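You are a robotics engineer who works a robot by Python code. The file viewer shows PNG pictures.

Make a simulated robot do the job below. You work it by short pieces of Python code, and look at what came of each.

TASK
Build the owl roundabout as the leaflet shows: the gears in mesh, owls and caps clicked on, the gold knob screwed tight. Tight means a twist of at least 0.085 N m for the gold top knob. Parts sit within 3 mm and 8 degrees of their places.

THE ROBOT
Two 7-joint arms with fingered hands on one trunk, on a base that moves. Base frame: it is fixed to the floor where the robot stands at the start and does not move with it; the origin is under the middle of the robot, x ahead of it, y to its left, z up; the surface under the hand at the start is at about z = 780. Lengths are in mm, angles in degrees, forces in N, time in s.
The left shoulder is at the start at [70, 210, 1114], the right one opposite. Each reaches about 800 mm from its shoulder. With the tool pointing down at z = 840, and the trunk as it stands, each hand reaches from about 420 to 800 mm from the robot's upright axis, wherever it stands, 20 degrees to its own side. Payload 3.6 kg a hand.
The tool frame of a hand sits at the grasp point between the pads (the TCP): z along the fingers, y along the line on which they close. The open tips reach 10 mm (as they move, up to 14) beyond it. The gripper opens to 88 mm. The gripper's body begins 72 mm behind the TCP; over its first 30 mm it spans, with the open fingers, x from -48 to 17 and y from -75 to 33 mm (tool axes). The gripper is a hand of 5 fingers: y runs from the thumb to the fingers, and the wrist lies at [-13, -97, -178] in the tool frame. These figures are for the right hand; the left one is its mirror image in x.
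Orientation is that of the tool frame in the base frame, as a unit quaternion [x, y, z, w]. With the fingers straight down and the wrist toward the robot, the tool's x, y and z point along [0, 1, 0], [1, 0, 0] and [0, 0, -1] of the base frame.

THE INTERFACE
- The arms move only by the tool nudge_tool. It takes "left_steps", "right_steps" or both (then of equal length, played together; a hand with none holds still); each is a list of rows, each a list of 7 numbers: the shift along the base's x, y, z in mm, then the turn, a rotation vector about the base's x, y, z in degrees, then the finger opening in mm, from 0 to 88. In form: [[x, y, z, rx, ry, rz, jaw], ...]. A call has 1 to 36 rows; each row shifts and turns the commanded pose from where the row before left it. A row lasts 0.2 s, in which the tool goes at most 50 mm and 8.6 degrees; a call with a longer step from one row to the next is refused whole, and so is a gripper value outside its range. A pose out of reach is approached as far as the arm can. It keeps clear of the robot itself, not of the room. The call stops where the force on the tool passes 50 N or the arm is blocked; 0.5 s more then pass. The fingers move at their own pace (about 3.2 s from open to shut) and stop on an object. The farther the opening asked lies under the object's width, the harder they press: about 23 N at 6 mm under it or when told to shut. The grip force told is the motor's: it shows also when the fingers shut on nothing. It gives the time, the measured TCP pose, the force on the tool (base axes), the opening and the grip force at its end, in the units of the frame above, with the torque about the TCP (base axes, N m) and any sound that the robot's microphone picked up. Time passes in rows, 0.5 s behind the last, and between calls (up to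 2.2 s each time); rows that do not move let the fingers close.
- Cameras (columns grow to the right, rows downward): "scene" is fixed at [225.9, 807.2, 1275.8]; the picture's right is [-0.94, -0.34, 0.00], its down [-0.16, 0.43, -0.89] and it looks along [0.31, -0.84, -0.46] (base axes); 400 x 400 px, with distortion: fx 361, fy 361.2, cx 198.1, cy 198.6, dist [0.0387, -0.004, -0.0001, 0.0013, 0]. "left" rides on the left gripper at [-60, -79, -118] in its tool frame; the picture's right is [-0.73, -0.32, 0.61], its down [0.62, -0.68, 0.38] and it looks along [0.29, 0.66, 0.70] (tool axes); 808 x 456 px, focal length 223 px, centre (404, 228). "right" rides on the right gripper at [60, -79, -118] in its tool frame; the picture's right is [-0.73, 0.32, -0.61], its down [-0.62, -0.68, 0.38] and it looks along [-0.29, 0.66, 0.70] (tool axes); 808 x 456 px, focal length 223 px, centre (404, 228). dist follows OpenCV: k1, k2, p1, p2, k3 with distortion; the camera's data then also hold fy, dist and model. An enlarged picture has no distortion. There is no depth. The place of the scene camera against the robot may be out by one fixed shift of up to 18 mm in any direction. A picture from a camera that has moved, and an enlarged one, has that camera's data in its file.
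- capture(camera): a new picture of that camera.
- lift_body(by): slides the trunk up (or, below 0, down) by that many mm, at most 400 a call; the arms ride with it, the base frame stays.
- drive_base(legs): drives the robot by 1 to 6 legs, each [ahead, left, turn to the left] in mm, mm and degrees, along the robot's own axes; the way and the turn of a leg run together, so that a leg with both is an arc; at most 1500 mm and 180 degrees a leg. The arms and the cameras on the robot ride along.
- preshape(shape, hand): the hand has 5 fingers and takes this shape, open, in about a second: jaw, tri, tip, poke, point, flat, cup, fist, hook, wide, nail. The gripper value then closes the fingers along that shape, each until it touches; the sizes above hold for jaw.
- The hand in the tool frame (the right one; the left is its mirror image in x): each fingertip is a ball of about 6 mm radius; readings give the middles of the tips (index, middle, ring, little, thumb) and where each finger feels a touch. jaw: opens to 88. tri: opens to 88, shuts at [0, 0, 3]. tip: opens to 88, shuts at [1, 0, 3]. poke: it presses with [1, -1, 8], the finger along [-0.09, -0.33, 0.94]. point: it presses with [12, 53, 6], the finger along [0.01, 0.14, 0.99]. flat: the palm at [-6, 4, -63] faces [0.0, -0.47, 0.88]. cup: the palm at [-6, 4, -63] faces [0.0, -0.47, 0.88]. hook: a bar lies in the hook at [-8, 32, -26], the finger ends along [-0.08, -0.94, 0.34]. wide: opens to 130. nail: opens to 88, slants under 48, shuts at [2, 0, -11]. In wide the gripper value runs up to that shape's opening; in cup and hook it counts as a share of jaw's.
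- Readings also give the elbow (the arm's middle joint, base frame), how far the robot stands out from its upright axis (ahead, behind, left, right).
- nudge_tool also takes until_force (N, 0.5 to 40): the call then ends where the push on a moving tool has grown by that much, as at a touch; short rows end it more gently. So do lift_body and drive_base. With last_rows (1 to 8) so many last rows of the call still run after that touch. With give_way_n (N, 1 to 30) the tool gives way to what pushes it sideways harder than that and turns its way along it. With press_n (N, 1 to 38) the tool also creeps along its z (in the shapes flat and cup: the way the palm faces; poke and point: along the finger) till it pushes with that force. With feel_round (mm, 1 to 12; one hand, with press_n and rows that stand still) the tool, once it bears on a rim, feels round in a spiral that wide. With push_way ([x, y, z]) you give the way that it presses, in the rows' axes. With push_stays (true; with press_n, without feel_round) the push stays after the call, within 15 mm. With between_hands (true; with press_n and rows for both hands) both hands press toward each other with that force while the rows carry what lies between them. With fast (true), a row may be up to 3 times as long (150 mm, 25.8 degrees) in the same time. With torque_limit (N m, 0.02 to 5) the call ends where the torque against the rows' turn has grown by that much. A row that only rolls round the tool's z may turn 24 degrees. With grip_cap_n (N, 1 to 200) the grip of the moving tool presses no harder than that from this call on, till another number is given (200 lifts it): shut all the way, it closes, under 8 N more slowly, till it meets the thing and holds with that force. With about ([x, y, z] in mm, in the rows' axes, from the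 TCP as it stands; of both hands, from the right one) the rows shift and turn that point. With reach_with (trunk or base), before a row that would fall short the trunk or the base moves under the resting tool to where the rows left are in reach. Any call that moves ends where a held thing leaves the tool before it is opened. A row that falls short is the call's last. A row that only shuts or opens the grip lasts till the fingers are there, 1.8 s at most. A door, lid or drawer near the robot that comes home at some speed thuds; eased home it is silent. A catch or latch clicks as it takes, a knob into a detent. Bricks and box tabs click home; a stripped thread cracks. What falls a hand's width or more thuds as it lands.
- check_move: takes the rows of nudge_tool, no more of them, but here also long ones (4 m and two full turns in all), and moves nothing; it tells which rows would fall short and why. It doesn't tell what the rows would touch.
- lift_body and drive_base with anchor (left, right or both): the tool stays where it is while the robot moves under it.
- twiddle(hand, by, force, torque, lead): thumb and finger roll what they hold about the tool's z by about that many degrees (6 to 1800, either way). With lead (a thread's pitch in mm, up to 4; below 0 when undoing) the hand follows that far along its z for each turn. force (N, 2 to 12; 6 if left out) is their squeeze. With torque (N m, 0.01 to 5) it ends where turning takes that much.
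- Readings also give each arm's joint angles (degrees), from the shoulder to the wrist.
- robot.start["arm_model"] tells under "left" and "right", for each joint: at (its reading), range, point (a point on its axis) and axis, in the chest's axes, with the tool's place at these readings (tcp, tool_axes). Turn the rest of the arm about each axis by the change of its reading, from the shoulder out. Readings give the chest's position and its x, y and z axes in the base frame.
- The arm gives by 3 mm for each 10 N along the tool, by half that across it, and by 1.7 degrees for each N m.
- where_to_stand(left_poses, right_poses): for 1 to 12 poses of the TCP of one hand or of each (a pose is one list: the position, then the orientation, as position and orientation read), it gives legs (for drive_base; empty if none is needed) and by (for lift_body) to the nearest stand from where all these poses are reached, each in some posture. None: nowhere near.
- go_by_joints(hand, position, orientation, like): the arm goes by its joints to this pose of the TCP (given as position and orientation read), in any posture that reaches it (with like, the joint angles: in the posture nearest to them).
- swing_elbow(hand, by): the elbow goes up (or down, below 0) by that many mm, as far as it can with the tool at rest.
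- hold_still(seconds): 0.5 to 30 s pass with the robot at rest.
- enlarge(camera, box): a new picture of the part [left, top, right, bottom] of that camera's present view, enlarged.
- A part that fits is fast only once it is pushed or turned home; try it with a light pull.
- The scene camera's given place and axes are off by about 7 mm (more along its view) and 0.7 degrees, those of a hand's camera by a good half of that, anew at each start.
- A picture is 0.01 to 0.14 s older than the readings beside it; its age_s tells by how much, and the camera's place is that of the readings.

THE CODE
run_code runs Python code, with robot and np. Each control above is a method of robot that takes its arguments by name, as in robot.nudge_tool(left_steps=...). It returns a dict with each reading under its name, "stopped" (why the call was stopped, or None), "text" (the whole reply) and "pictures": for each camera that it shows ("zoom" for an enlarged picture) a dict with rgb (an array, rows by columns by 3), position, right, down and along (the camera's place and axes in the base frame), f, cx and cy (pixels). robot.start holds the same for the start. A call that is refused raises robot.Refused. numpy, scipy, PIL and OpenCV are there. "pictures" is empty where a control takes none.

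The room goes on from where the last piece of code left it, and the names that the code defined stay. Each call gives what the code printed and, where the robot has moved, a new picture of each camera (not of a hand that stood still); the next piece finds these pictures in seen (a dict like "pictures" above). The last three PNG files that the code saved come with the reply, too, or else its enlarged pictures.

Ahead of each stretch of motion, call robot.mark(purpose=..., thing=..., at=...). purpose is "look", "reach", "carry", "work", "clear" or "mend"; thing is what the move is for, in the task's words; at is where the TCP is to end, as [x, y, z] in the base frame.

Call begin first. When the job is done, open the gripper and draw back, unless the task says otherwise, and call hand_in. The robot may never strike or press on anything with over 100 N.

Request:
begin()

```text
The code runs in /workdir/runs/start0.
clock: 0.0
left_position: [520.4, -65.0, 1114.6]
left_orientation: [0.707, 0.707, 0.0, -0.001]
left_force: [0.2, -0.2, -1.2]
left_wrist_torque: [0.01, -0.01, -0.02]
left_finger_gap: 87.7
left_grip_force: 0.0
left_shape: jaw
left_fingertips: [[-5.2, 48.7, 1.5], [8.6, 49.4, 3.1], [23.0, 49.4, -0.1], [36.4, 48.0, -16.0], [0.2, -50.8, 1.1]]
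left_joint angles: [124.1, 8.4, -98.6, 87.3, 87.5, -80.8, 79.4]
left_elbow: [325.1, 228.0, 1282.3]
right_position: [332.2, -454.1, 1032.8]
right_orientation: [0.707, 0.707, 0.0, 0.0]
right_force: [0.5, 0.6, -0.4]
right_wrist_torque: [0.03, -0.01, -0.02]
right_finger_gap: 87.8
right_grip_force: 0.1
right_shape: jaw
right_fingertips: [[4.8, 48.5, 1.8], [-8.5, 49.6, 3.4], [-22.4, 50.0, 0.3], [-36.0, 48.1, -16.4], [-0.3, -49.6, 0.5]]
right_joint angles: [-66.4, 65.6, 95.1, 127.3, 90.1, -80.9, 13.1]
right_elbow: [-20.4, -502.5, 1075.1]
trunk travel left (down, up): [-649.0, 291.0]
robot x, y, heading: [1.7, -2.5, 0.2]
stands out: [584.0, 267.0, 285.0, 561.0]
chest position: [1.7, -1.6, 1113.5]
chest axes: [[1.0, 0.0, -0.0018], [0.0, 1.0, 0.0018], [0.0018, -0.0018, 1.0]]
at 0 s; pictures: scene, right, left
```

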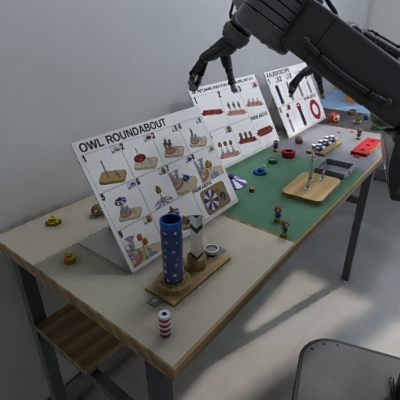

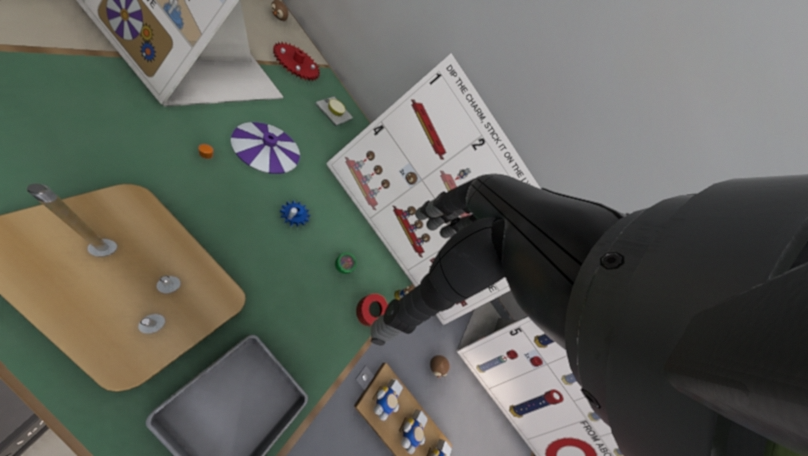

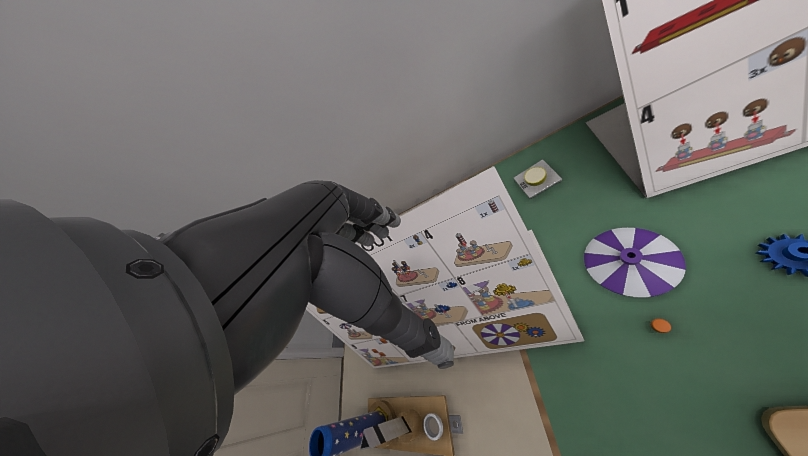

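```python
from PIL import Image
import cv2
def zoom(cam, box, name=None):
    r = robot.enlarge(camera=cam, box=box)
    p = r['pictures']['zoom']
    if name: Image.fromarray(p['rgb']).save(name)
    return p
p=zoom('scene',[65,100,245,280],'a.png'); print(p['rgb'].shape, {k:v for k,v in p.items() if k!='rgb'})
p=zoom('scene',[210,110,390,290],'b.png')
p=zoom('scene',[20,170,220,370],'c.png')
print(robot.start.keys())
print(robot.start['arm_model'])
```

```text
(400, 400, 3) {'position': array([ 225.9,  807.2, 1275.8]), 'right': array([-0.9389, -0.3442,  0.    ]), 'down': array([-0.157 ,  0.4282, -0.8899]), 'along': array([ 0.3063, -0.8355, -0.4561]), 'f': 804.5, 'cx': 295.5, 'cy': 218.9, 'age_s': 0.085}
dict_keys(['stopped', 'text', 'clock', 'left_position', 'left_orientation', 'left_force', 'left_wrist_torque', 'left_finger_gap', 'left_grip_force', 'left_shape', 'left_fingertips', 'left_joint angles', 'left_elbow', 'right_position', 'right_orientation', 'right_force', 'right_wrist_torque', 'right_finger_gap', 'right_grip_force', 'right_shape', 'right_fingertips', 'right_joint angles', 'right_elbow', 'trunk travel left (down, up)', 'robot x, y, heading', 'stands out', 'chest position', 'chest axes', 'pictures', 'arm_model'])
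{'left': {'at': [124.06, 8.4, -98.65, 87.3, 87.47, -80.81, 79.38], 'range': [[-66.0, 170.0], [-23.0, 147.0], [-147.0, 147.0], [2.0, 144.0], [-164.0, 164.0], [-81.0, 81.0], [-172.0, 172.0]], 'point': [[68.0, 144.3, 0.0], [68.0, 212.3, -0.1], [143.3, 225.8, 51.0], [325.0, 228.9, 169.0], [371.1, 144.1, 183.8], [419.1, -48.0, 180.7], [452.3, -48.1, 136.9]], 'axis': [[0.0, -1.0, 0.0018], [-0.5615, 0.0015, 0.8275], [-0.8186, -0.147, -0.5553], [0.537, 0.1473, -0.8306], [-0.2422, 0.9701, 0.0154], [-0.7836, -0.1862, -0.5928], [-0.6035, 0.0012, 0.7974]], 'slides': [False, False, False, False, False, False, False], 'tcp': [516.4, -60.9, 3.1], 'tool_axes': [[-0.0008, 1.0, -0.0022], [1.0, 0.0008, 0.0021], [0.0021, -0.0022, -1.0]]}, 'right': {'at': [-66.41, 65.6, 95.09, 127.28, 90.06, -80.92, 13.1], 'range': [[-66.0, 170.0], [-23.0, 147.0], [-147.0, 147.0], [2.0, 144.0], [-164.0, 164.0], [-81.0, 81.0], [-172.0, 172.0]], 'point': [[68.0, -140.4, 0.5], [68.0, -208.3, 0.6], [33.2, -292.2, -14.5], [-24.9, -499.7, -36.8], [60.6, -507.1, 9.6], [231.3, -462.6, 99.7], [264.5, -462.7, 55.9]], 'axis': [[0.0, -1.0, 0.0018], [-0.4019, 0.0016, 0.9157], [-0.3783, -0.9109, -0.1644], [-0.4743, 0.0382, 0.8796], [0.8617, 0.2249, 0.4549], [0.1809, -0.9737, 0.1387], [0.6041, -0.0012, -0.7969]], 'slides': [False, False, False, False, False, False, False], 'tcp': [328.7, -450.3, -77.9], 'tool_axes': [[-0.0003, 1.0, -0.0018], [1.0, 0.0003, 0.0029], [0.0029, -0.0018, -1.0]]}}
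at 0 s; pictures: a.png, b.png, c.png
```

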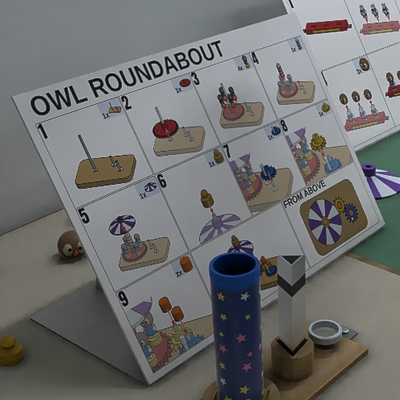

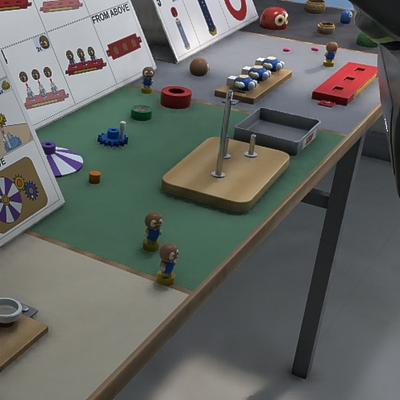

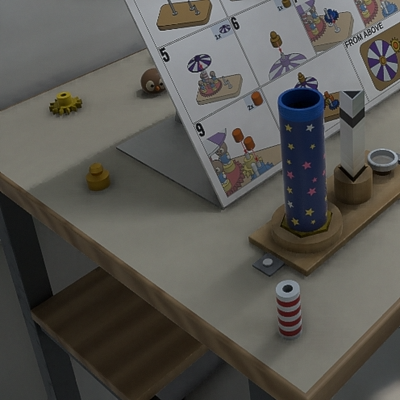

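```python
def mosaic(cam, boxes, name, cols=3, scale=1):
    ims=[]
    for b in boxes:
        p=zoom(cam,b); im=p['rgb']
        if scale!=1: im=cv2.resize(im,None,fx=scale,fy=scale,interpolation=cv2.INTER_CUBIC)
        ims.append(im)
    h=max(i.shape[0] for i in ims); w=max(i.shape[1] for i in ims)
    rows=(len(ims)+cols-1)//cols
    M=np.zeros((rows*h,cols*w,3),np.uint8)
    for k,i in enumerate(ims):
        M[(k//cols)*h:(k//cols)*h+i.shape[0],(k%cols)*w:(k%cols)*w+i.shape[1]]=i
    Image.fromarray(M).save(name)
def sq(cx,cy,s): return [cx-s/2,cy-s/2,cx+s/2,cy+s/2]
mosaic('scene',[sq(106,165,54),sq(141,154,50),sq(171,145,46),sq(197,137,44)],'a.png',cols=2,scale=1.3)
mosaic('scene',[sq(122,204,54),sq(156,191,50),sq(184,177,46),sq(207,166,44)],'b.png',cols=2,scale=1.3)
mosaic('scene',[sq(139,243,58),sq(175,226,54),sq(214,198,50),sq(150,200,150)],'c.png',cols=2,scale=1.3)
```

```text
at 0 s; pictures: a.png, b.png, c.png
```

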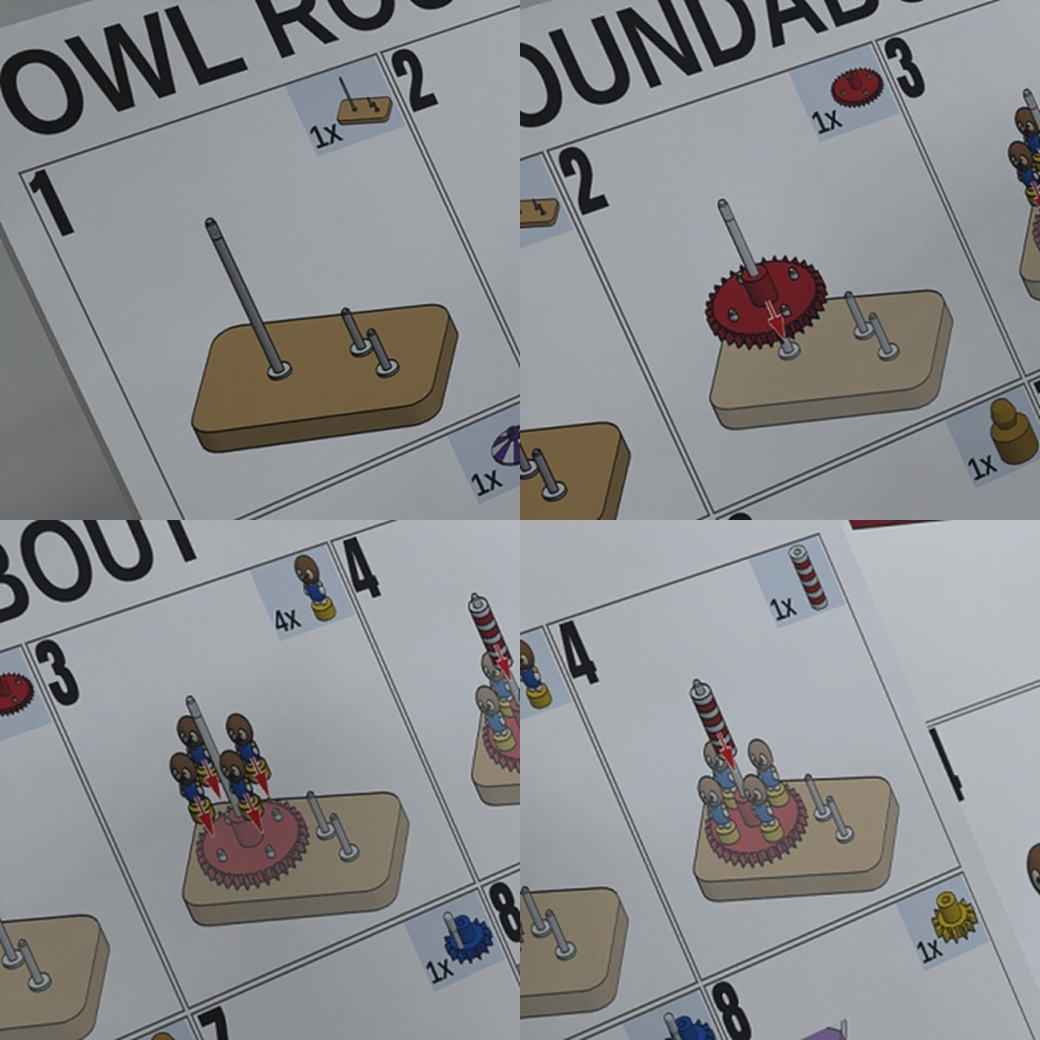

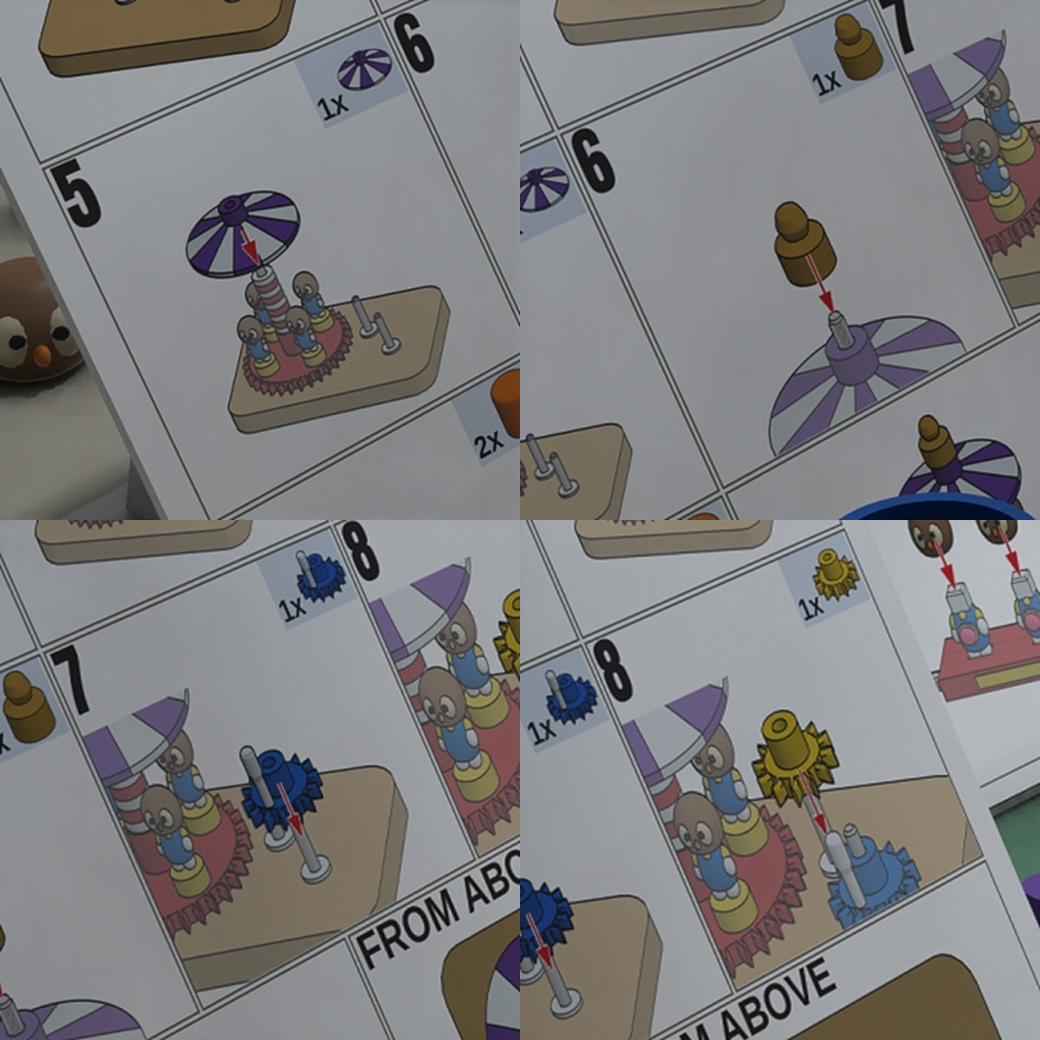

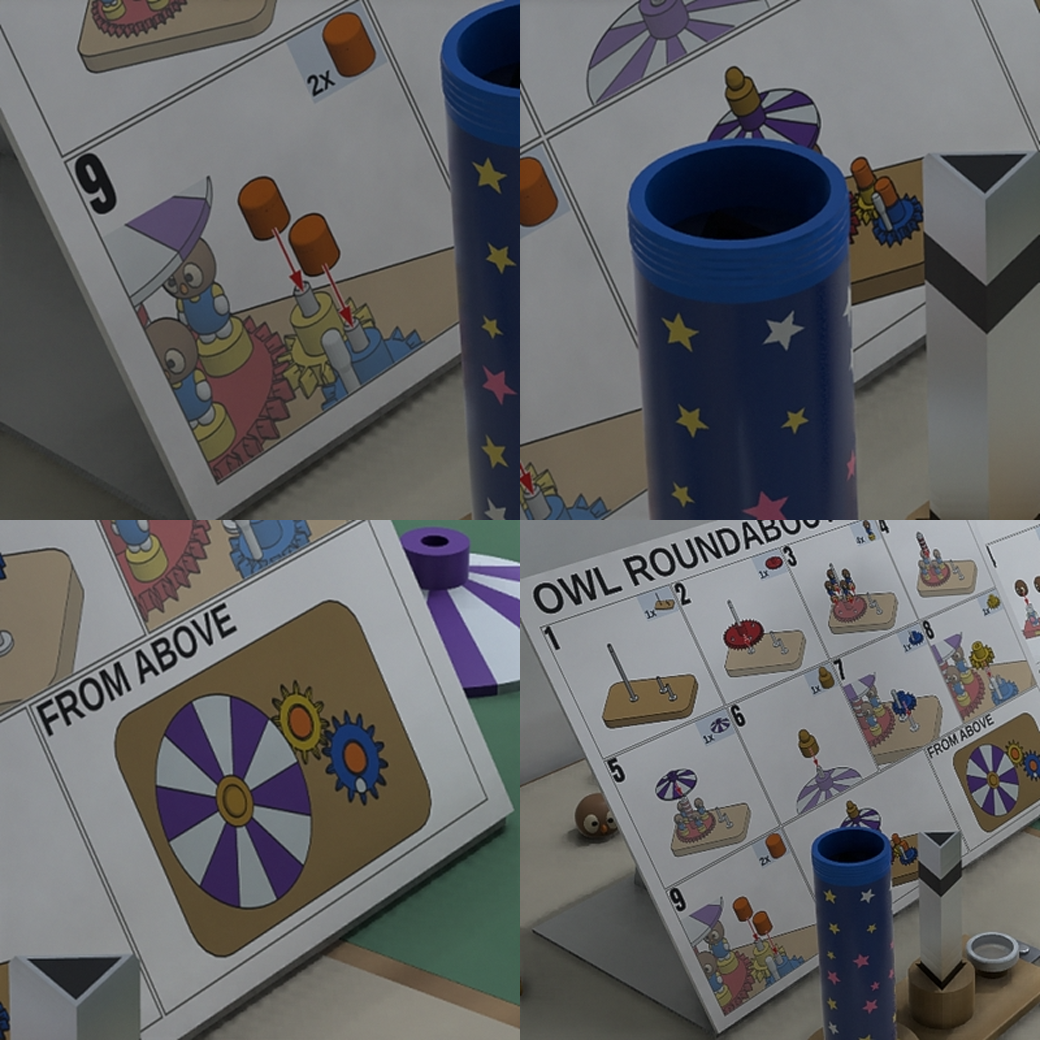

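```python
mosaic('scene',[sq(345,115,60),sq(365,140,60),sq(322,147,60),sq(280,155,60)],'a.png',cols=2,scale=1.3)
mosaic('scene',[sq(315,178,66),sq(250,180,60),sq(280,222,50),sq(72,235,70)],'b.png',cols=2,scale=1.3)
mosaic('right',[[180,0,400,200],[180,130,420,350],[0,160,270,400],[280,250,480,456]],'c.png',cols=2,scale=1)
```

```text
at 0 s; pictures: a.png, b.png, c.png
```

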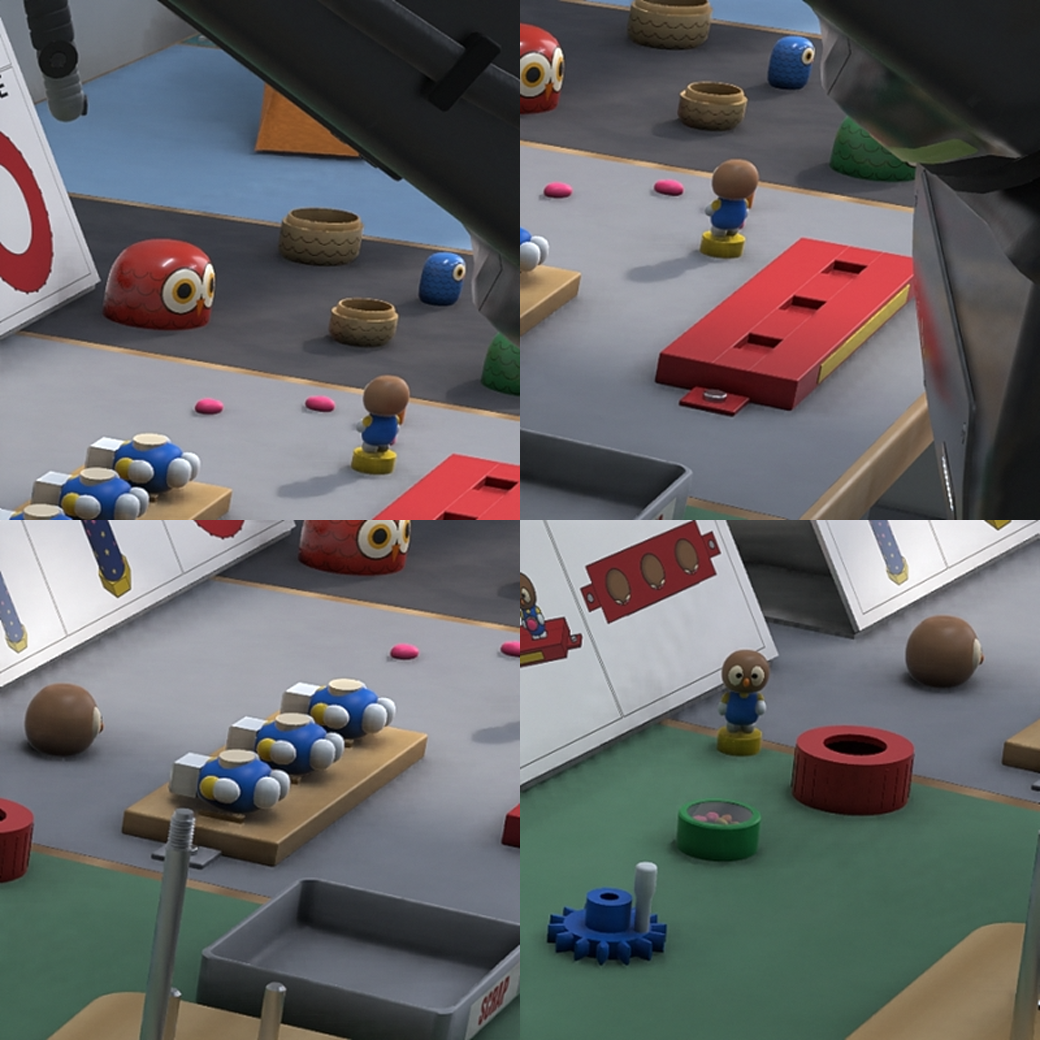

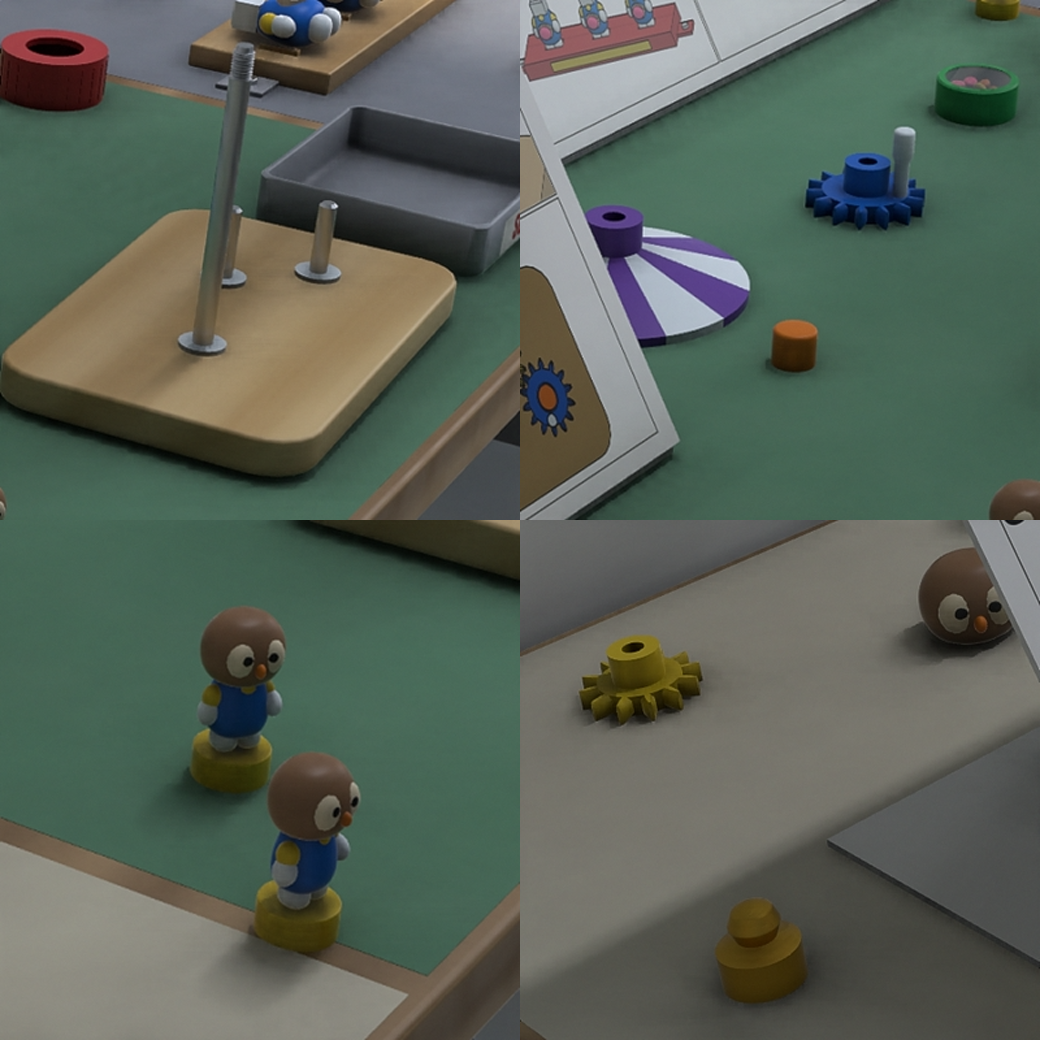

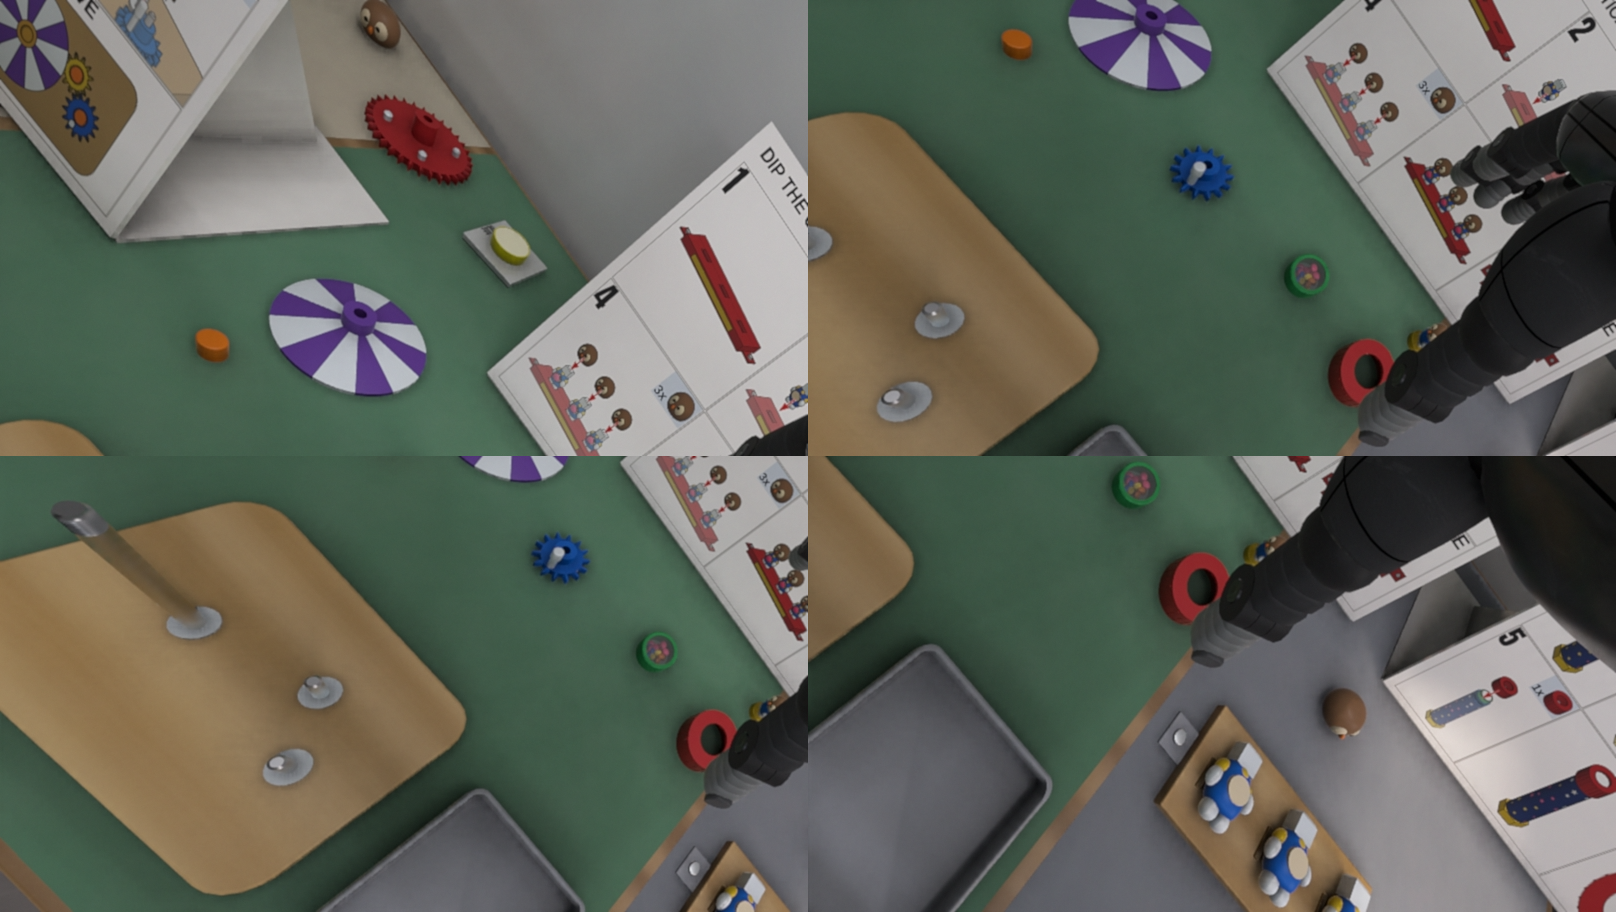

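```python
from scipy.spatial.transform import Rotation as Rot
np.set_printoptions(precision=2,suppress=True,linewidth=160)
def ray(p,u,v):
    fy=p.get('fy',p['f'])
    x=(u-p['cx'])/p['f']; y=(v-p['cy'])/fy
    if p.get('dist') is not None:
        q=cv2.undistortPoints(np.array([[[u,v]]],float),np.array([[p['f'],0,p['cx']],[0,fy,p['cy']],[0,0,1]]),np.array(p['dist'],float))[0,0]
        x,y=q
    d=np.array(p['along'])+x*np.array(p['right'])+y*np.array(p['down'])
    return np.array(p['position'],float), d/np.linalg.norm(d)
def onz(p,u,v,z):
    o,d=ray(p,u,v); return o+d*(z-o[2])/d[2]
def proj(p,P):
    P=np.asarray(P,float); d=P-np.array(p['position'])
    z=d@np.array(p['along']); x=d@np.array(p['right'])/z; y=d@np.array(p['down'])/z
    if p.get('dist') is not None:
        k1,k2,p1,p2,k3=p['dist']; r2=x*x+y*y; s=1+k1*r2+k2*r2**2+k3*r2**3
        x,y=x*s+2*p1*x*y+p2*(r2+2*x*x), y*s+p1*(r2+2*y*y)+2*p2*x*y
    u=p['cx']+p['f']*x; v=p['cy']+p.get('fy',p['f'])*y
    u=np.where(z>1,u,-1e4)
    return np.stack([u,v],-1)
def tri(rays):
    A=np.zeros((3,3));b=np.zeros(3)
    for o,d in rays:
        M=np.eye(3)-np.outer(d,d);A+=M;b+=M@o
    P=np.linalg.solve(A,b)
    return P,[float(np.linalg.norm(np.cross(P-o,d))) for o,d in rays]
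def ortho(p,x0,x1,y0,y1,z,res,grid=50):
    # picture up = +x, picture left = +y
    xs=np.arange(x1,x0,-res); ys=np.arange(y1,y0,-res)
    X,Y=np.meshgrid(xs,ys,indexing='ij')
    uv=proj(p,np.stack([X,Y,np.full_like(X,z,dtype=float)],-1)).astype(np.float32)
    im=cv2.remap(p['rgb'],uv[...,0],uv[...,1],cv2.INTER_CUBIC)
    if grid:
        ov=im.copy()
        for x in np.arange(np.ceil(x0/grid)*grid,x1,grid):
            r=int(round((x1-x)/res)); cv2.line(ov,(0,r),(im.shape[1],r),(255,255,0),1); cv2.putText(im,'%g'%x,(2,r-2),0,0.4,(255,255,0),1);cv2.putText(ov,'%g'%x,(2,r-2),0,0.4,(255,255,0),1)
        for y in np.arange(np.ceil(y0/grid)*grid,y1,grid):
            c=int(round((y1-y)/res)); cv2.line(ov,(c,0),(c,im.shape[0]),(255,255,0),1); cv2.putText(im,'%g'%y,(c+2,10),0,0.4,(255,255,0),1);cv2.putText(ov,'%g'%y,(c+2,10),0,0.4,(255,255,0),1)
        im=cv2.addWeighted(im,0.7,ov,0.3,0)
    return im
def save(im,n): Image.fromarray(im).save(n)
S0=robot.start['pictures']
print({k:v for k,v in S0['scene'].items() if k!='rgb'})
print({k:v for k,v in S0['left'].items() if k!='rgb'})
print({k:v for k,v in S0['right'].items() if k!='rgb'})
for c,n in (('scene','a.png'),('left','b.png'),('right','c.png')):
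    save(ortho(S0[c],100,1000,-1100,600,780,1.25,100),n)
```

```text
{'position': array([ 225.9,  807.2, 1275.8]), 'right': array([-0.94, -0.34,  0.  ]), 'down': array([-0.16,  0.43, -0.89]), 'along': array([ 0.31, -0.84, -0.46]), 'f': 361.0, 'cx': 198.1, 'cy': 198.6, 'fy': 361.2, 'dist': array([ 0.04, -0.  , -0.  ,  0.  ,  0.  ]), 'model': 'radial', 'age_s': 0.085}
{'position': array([ 440.3, -124.4, 1231.5]), 'right': array([-0.32, -0.72, -0.61]), 'down': array([-0.68,  0.62, -0.38]), 'along': array([ 0.65,  0.29, -0.7 ]), 'f': 223.4, 'cx': 404.0, 'cy': 228.0, 'age_s': 0.048}
{'position': array([ 254.4, -393.1, 1150.9]), 'right': array([ 0.32, -0.73,  0.6 ]), 'down': array([-0.68, -0.62, -0.39]), 'along': array([ 0.66, -0.29, -0.7 ]), 'f': 223.4, 'cx': 404.0, 'cy': 228.0, 'age_s': 0.022}
at 0 s; pictures: a.png, b.png, c.png
```

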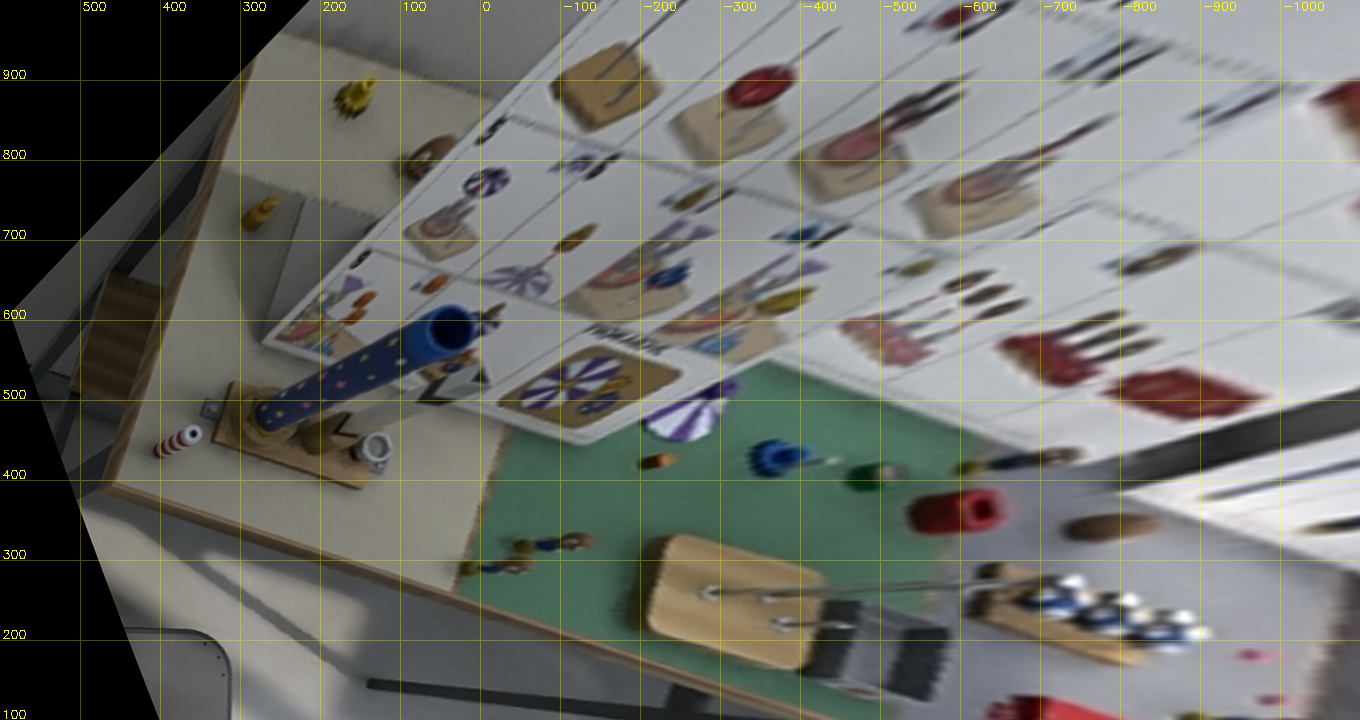

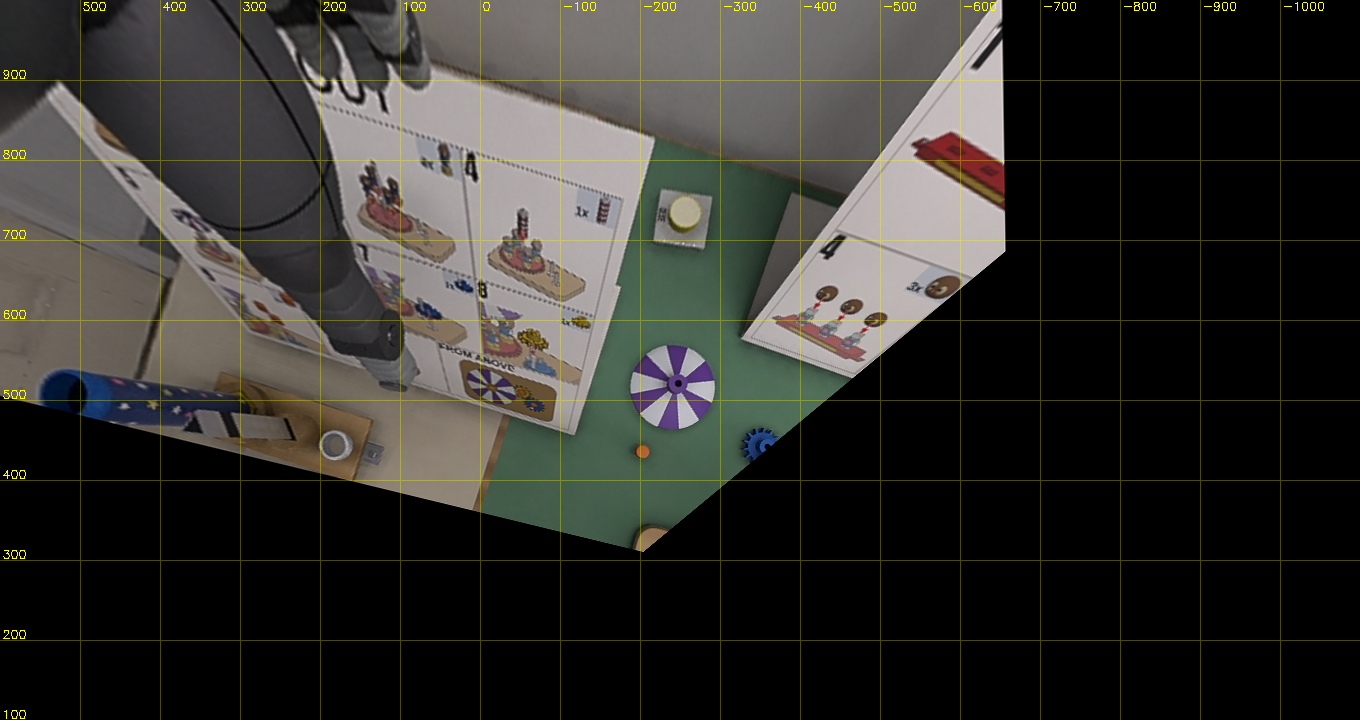

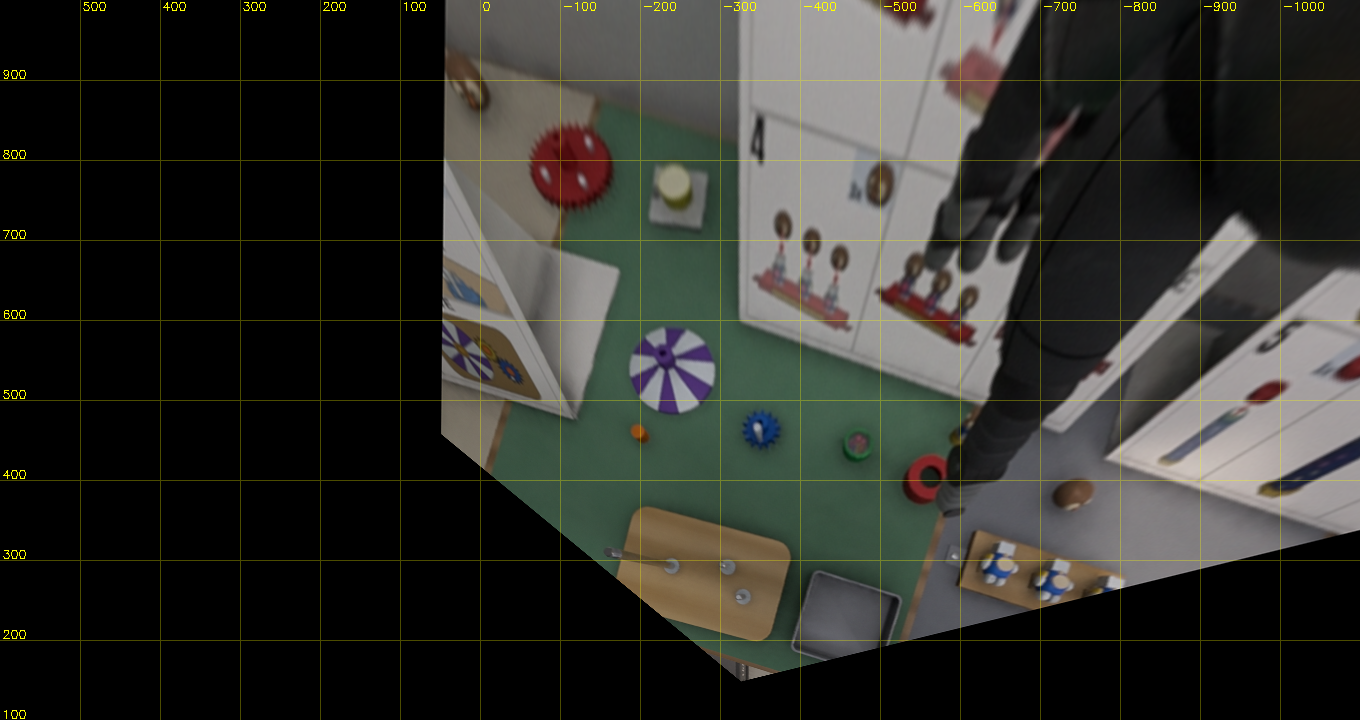

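```python
import time, pickle
def hires(cam, box=None, k=4):
    # stitched undistorted picture at k times
    W,H=(400,400) if cam=='scene' else (808,456)
    if box is None: box=[0,0,W,H]
    tw,th=W/k,H/k
    nx=max(1,int(np.ceil((box[2]-box[0]-tw)/(tw*0.92)-1e-6))+1); ny=max(1,int(np.ceil((box[3]-box[1]-th)/(th*0.92)-1e-6))+1)
    xs=np.linspace(box[0],box[2]-tw,nx) if nx>1 else [(box[0]+box[2]-tw)/2]
    ys=np.linspace(box[1],box[3]-th,ny) if ny>1 else [(box[1]+box[3]-th)/2]
    f0,cx0,cy0=(361.0,198.1,198.6) if cam=='scene' else (223.4,404,228)
    out=None
    for y in ys:
        for x in xs:
            x=min(max(x,0),W-tw); y=min(max(y,0),H-th)
            p=zoom(cam,[float(x),float(y),float(x+tw),float(y+th)])
            if out is None:
                out={kk:np.array(p[kk],float) for kk in ('position','right','down','along')}
                out.update(f=f0*k,cx=(cx0-box[0])*k,cy=(cy0-box[1])*k,cam=cam)
                out['rgb']=np.zeros((int((box[3]-box[1])*k),int((box[2]-box[0])*k),3),np.uint8)
            s=out['f']/p['f']
            M=np.array([[s,0,out['cx']-s*p['cx']],[0,s,out['cy']-s*p['cy']]])
            sz=out['rgb'].shape[1::-1]
            w=cv2.warpAffine(p['rgb'],M,sz,flags=cv2.INTER_CUBIC,borderMode=cv2.BORDER_REPLICATE)
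            m=cv2.warpAffine(np.ones(p['rgb'].shape[:2],np.uint8),M,sz,flags=cv2.INTER_NEAREST)>0
            out['rgb'][m]=w[m]
    return out
t=time.time()
H0={}
H0['scene']=hires('scene',[0,50,400,400],6); print(time.time()-t)
H0['left']=hires('left',None,4); print(time.time()-t)
H0['right']=hires('right',None,4); print(time.time()-t)
pickle.dump(H0,open('H0.pkl','wb'))
save(cv2.resize(H0['scene']['rgb'],None,fx=.6,fy=.6,interpolation=cv2.INTER_AREA),'a.png')
save(cv2.resize(H0['left']['rgb'],None,fx=.5,fy=.5,interpolation=cv2.INTER_AREA),'b.png')
save(cv2.resize(H0['right']['rgb'],None,fx=.5,fy=.5,interpolation=cv2.INTER_AREA),'c.png')
```

```text
26.725538969039917
49.61832571029663
70.80021405220032
at 0 s; pictures: a.png, b.png, c.png
```

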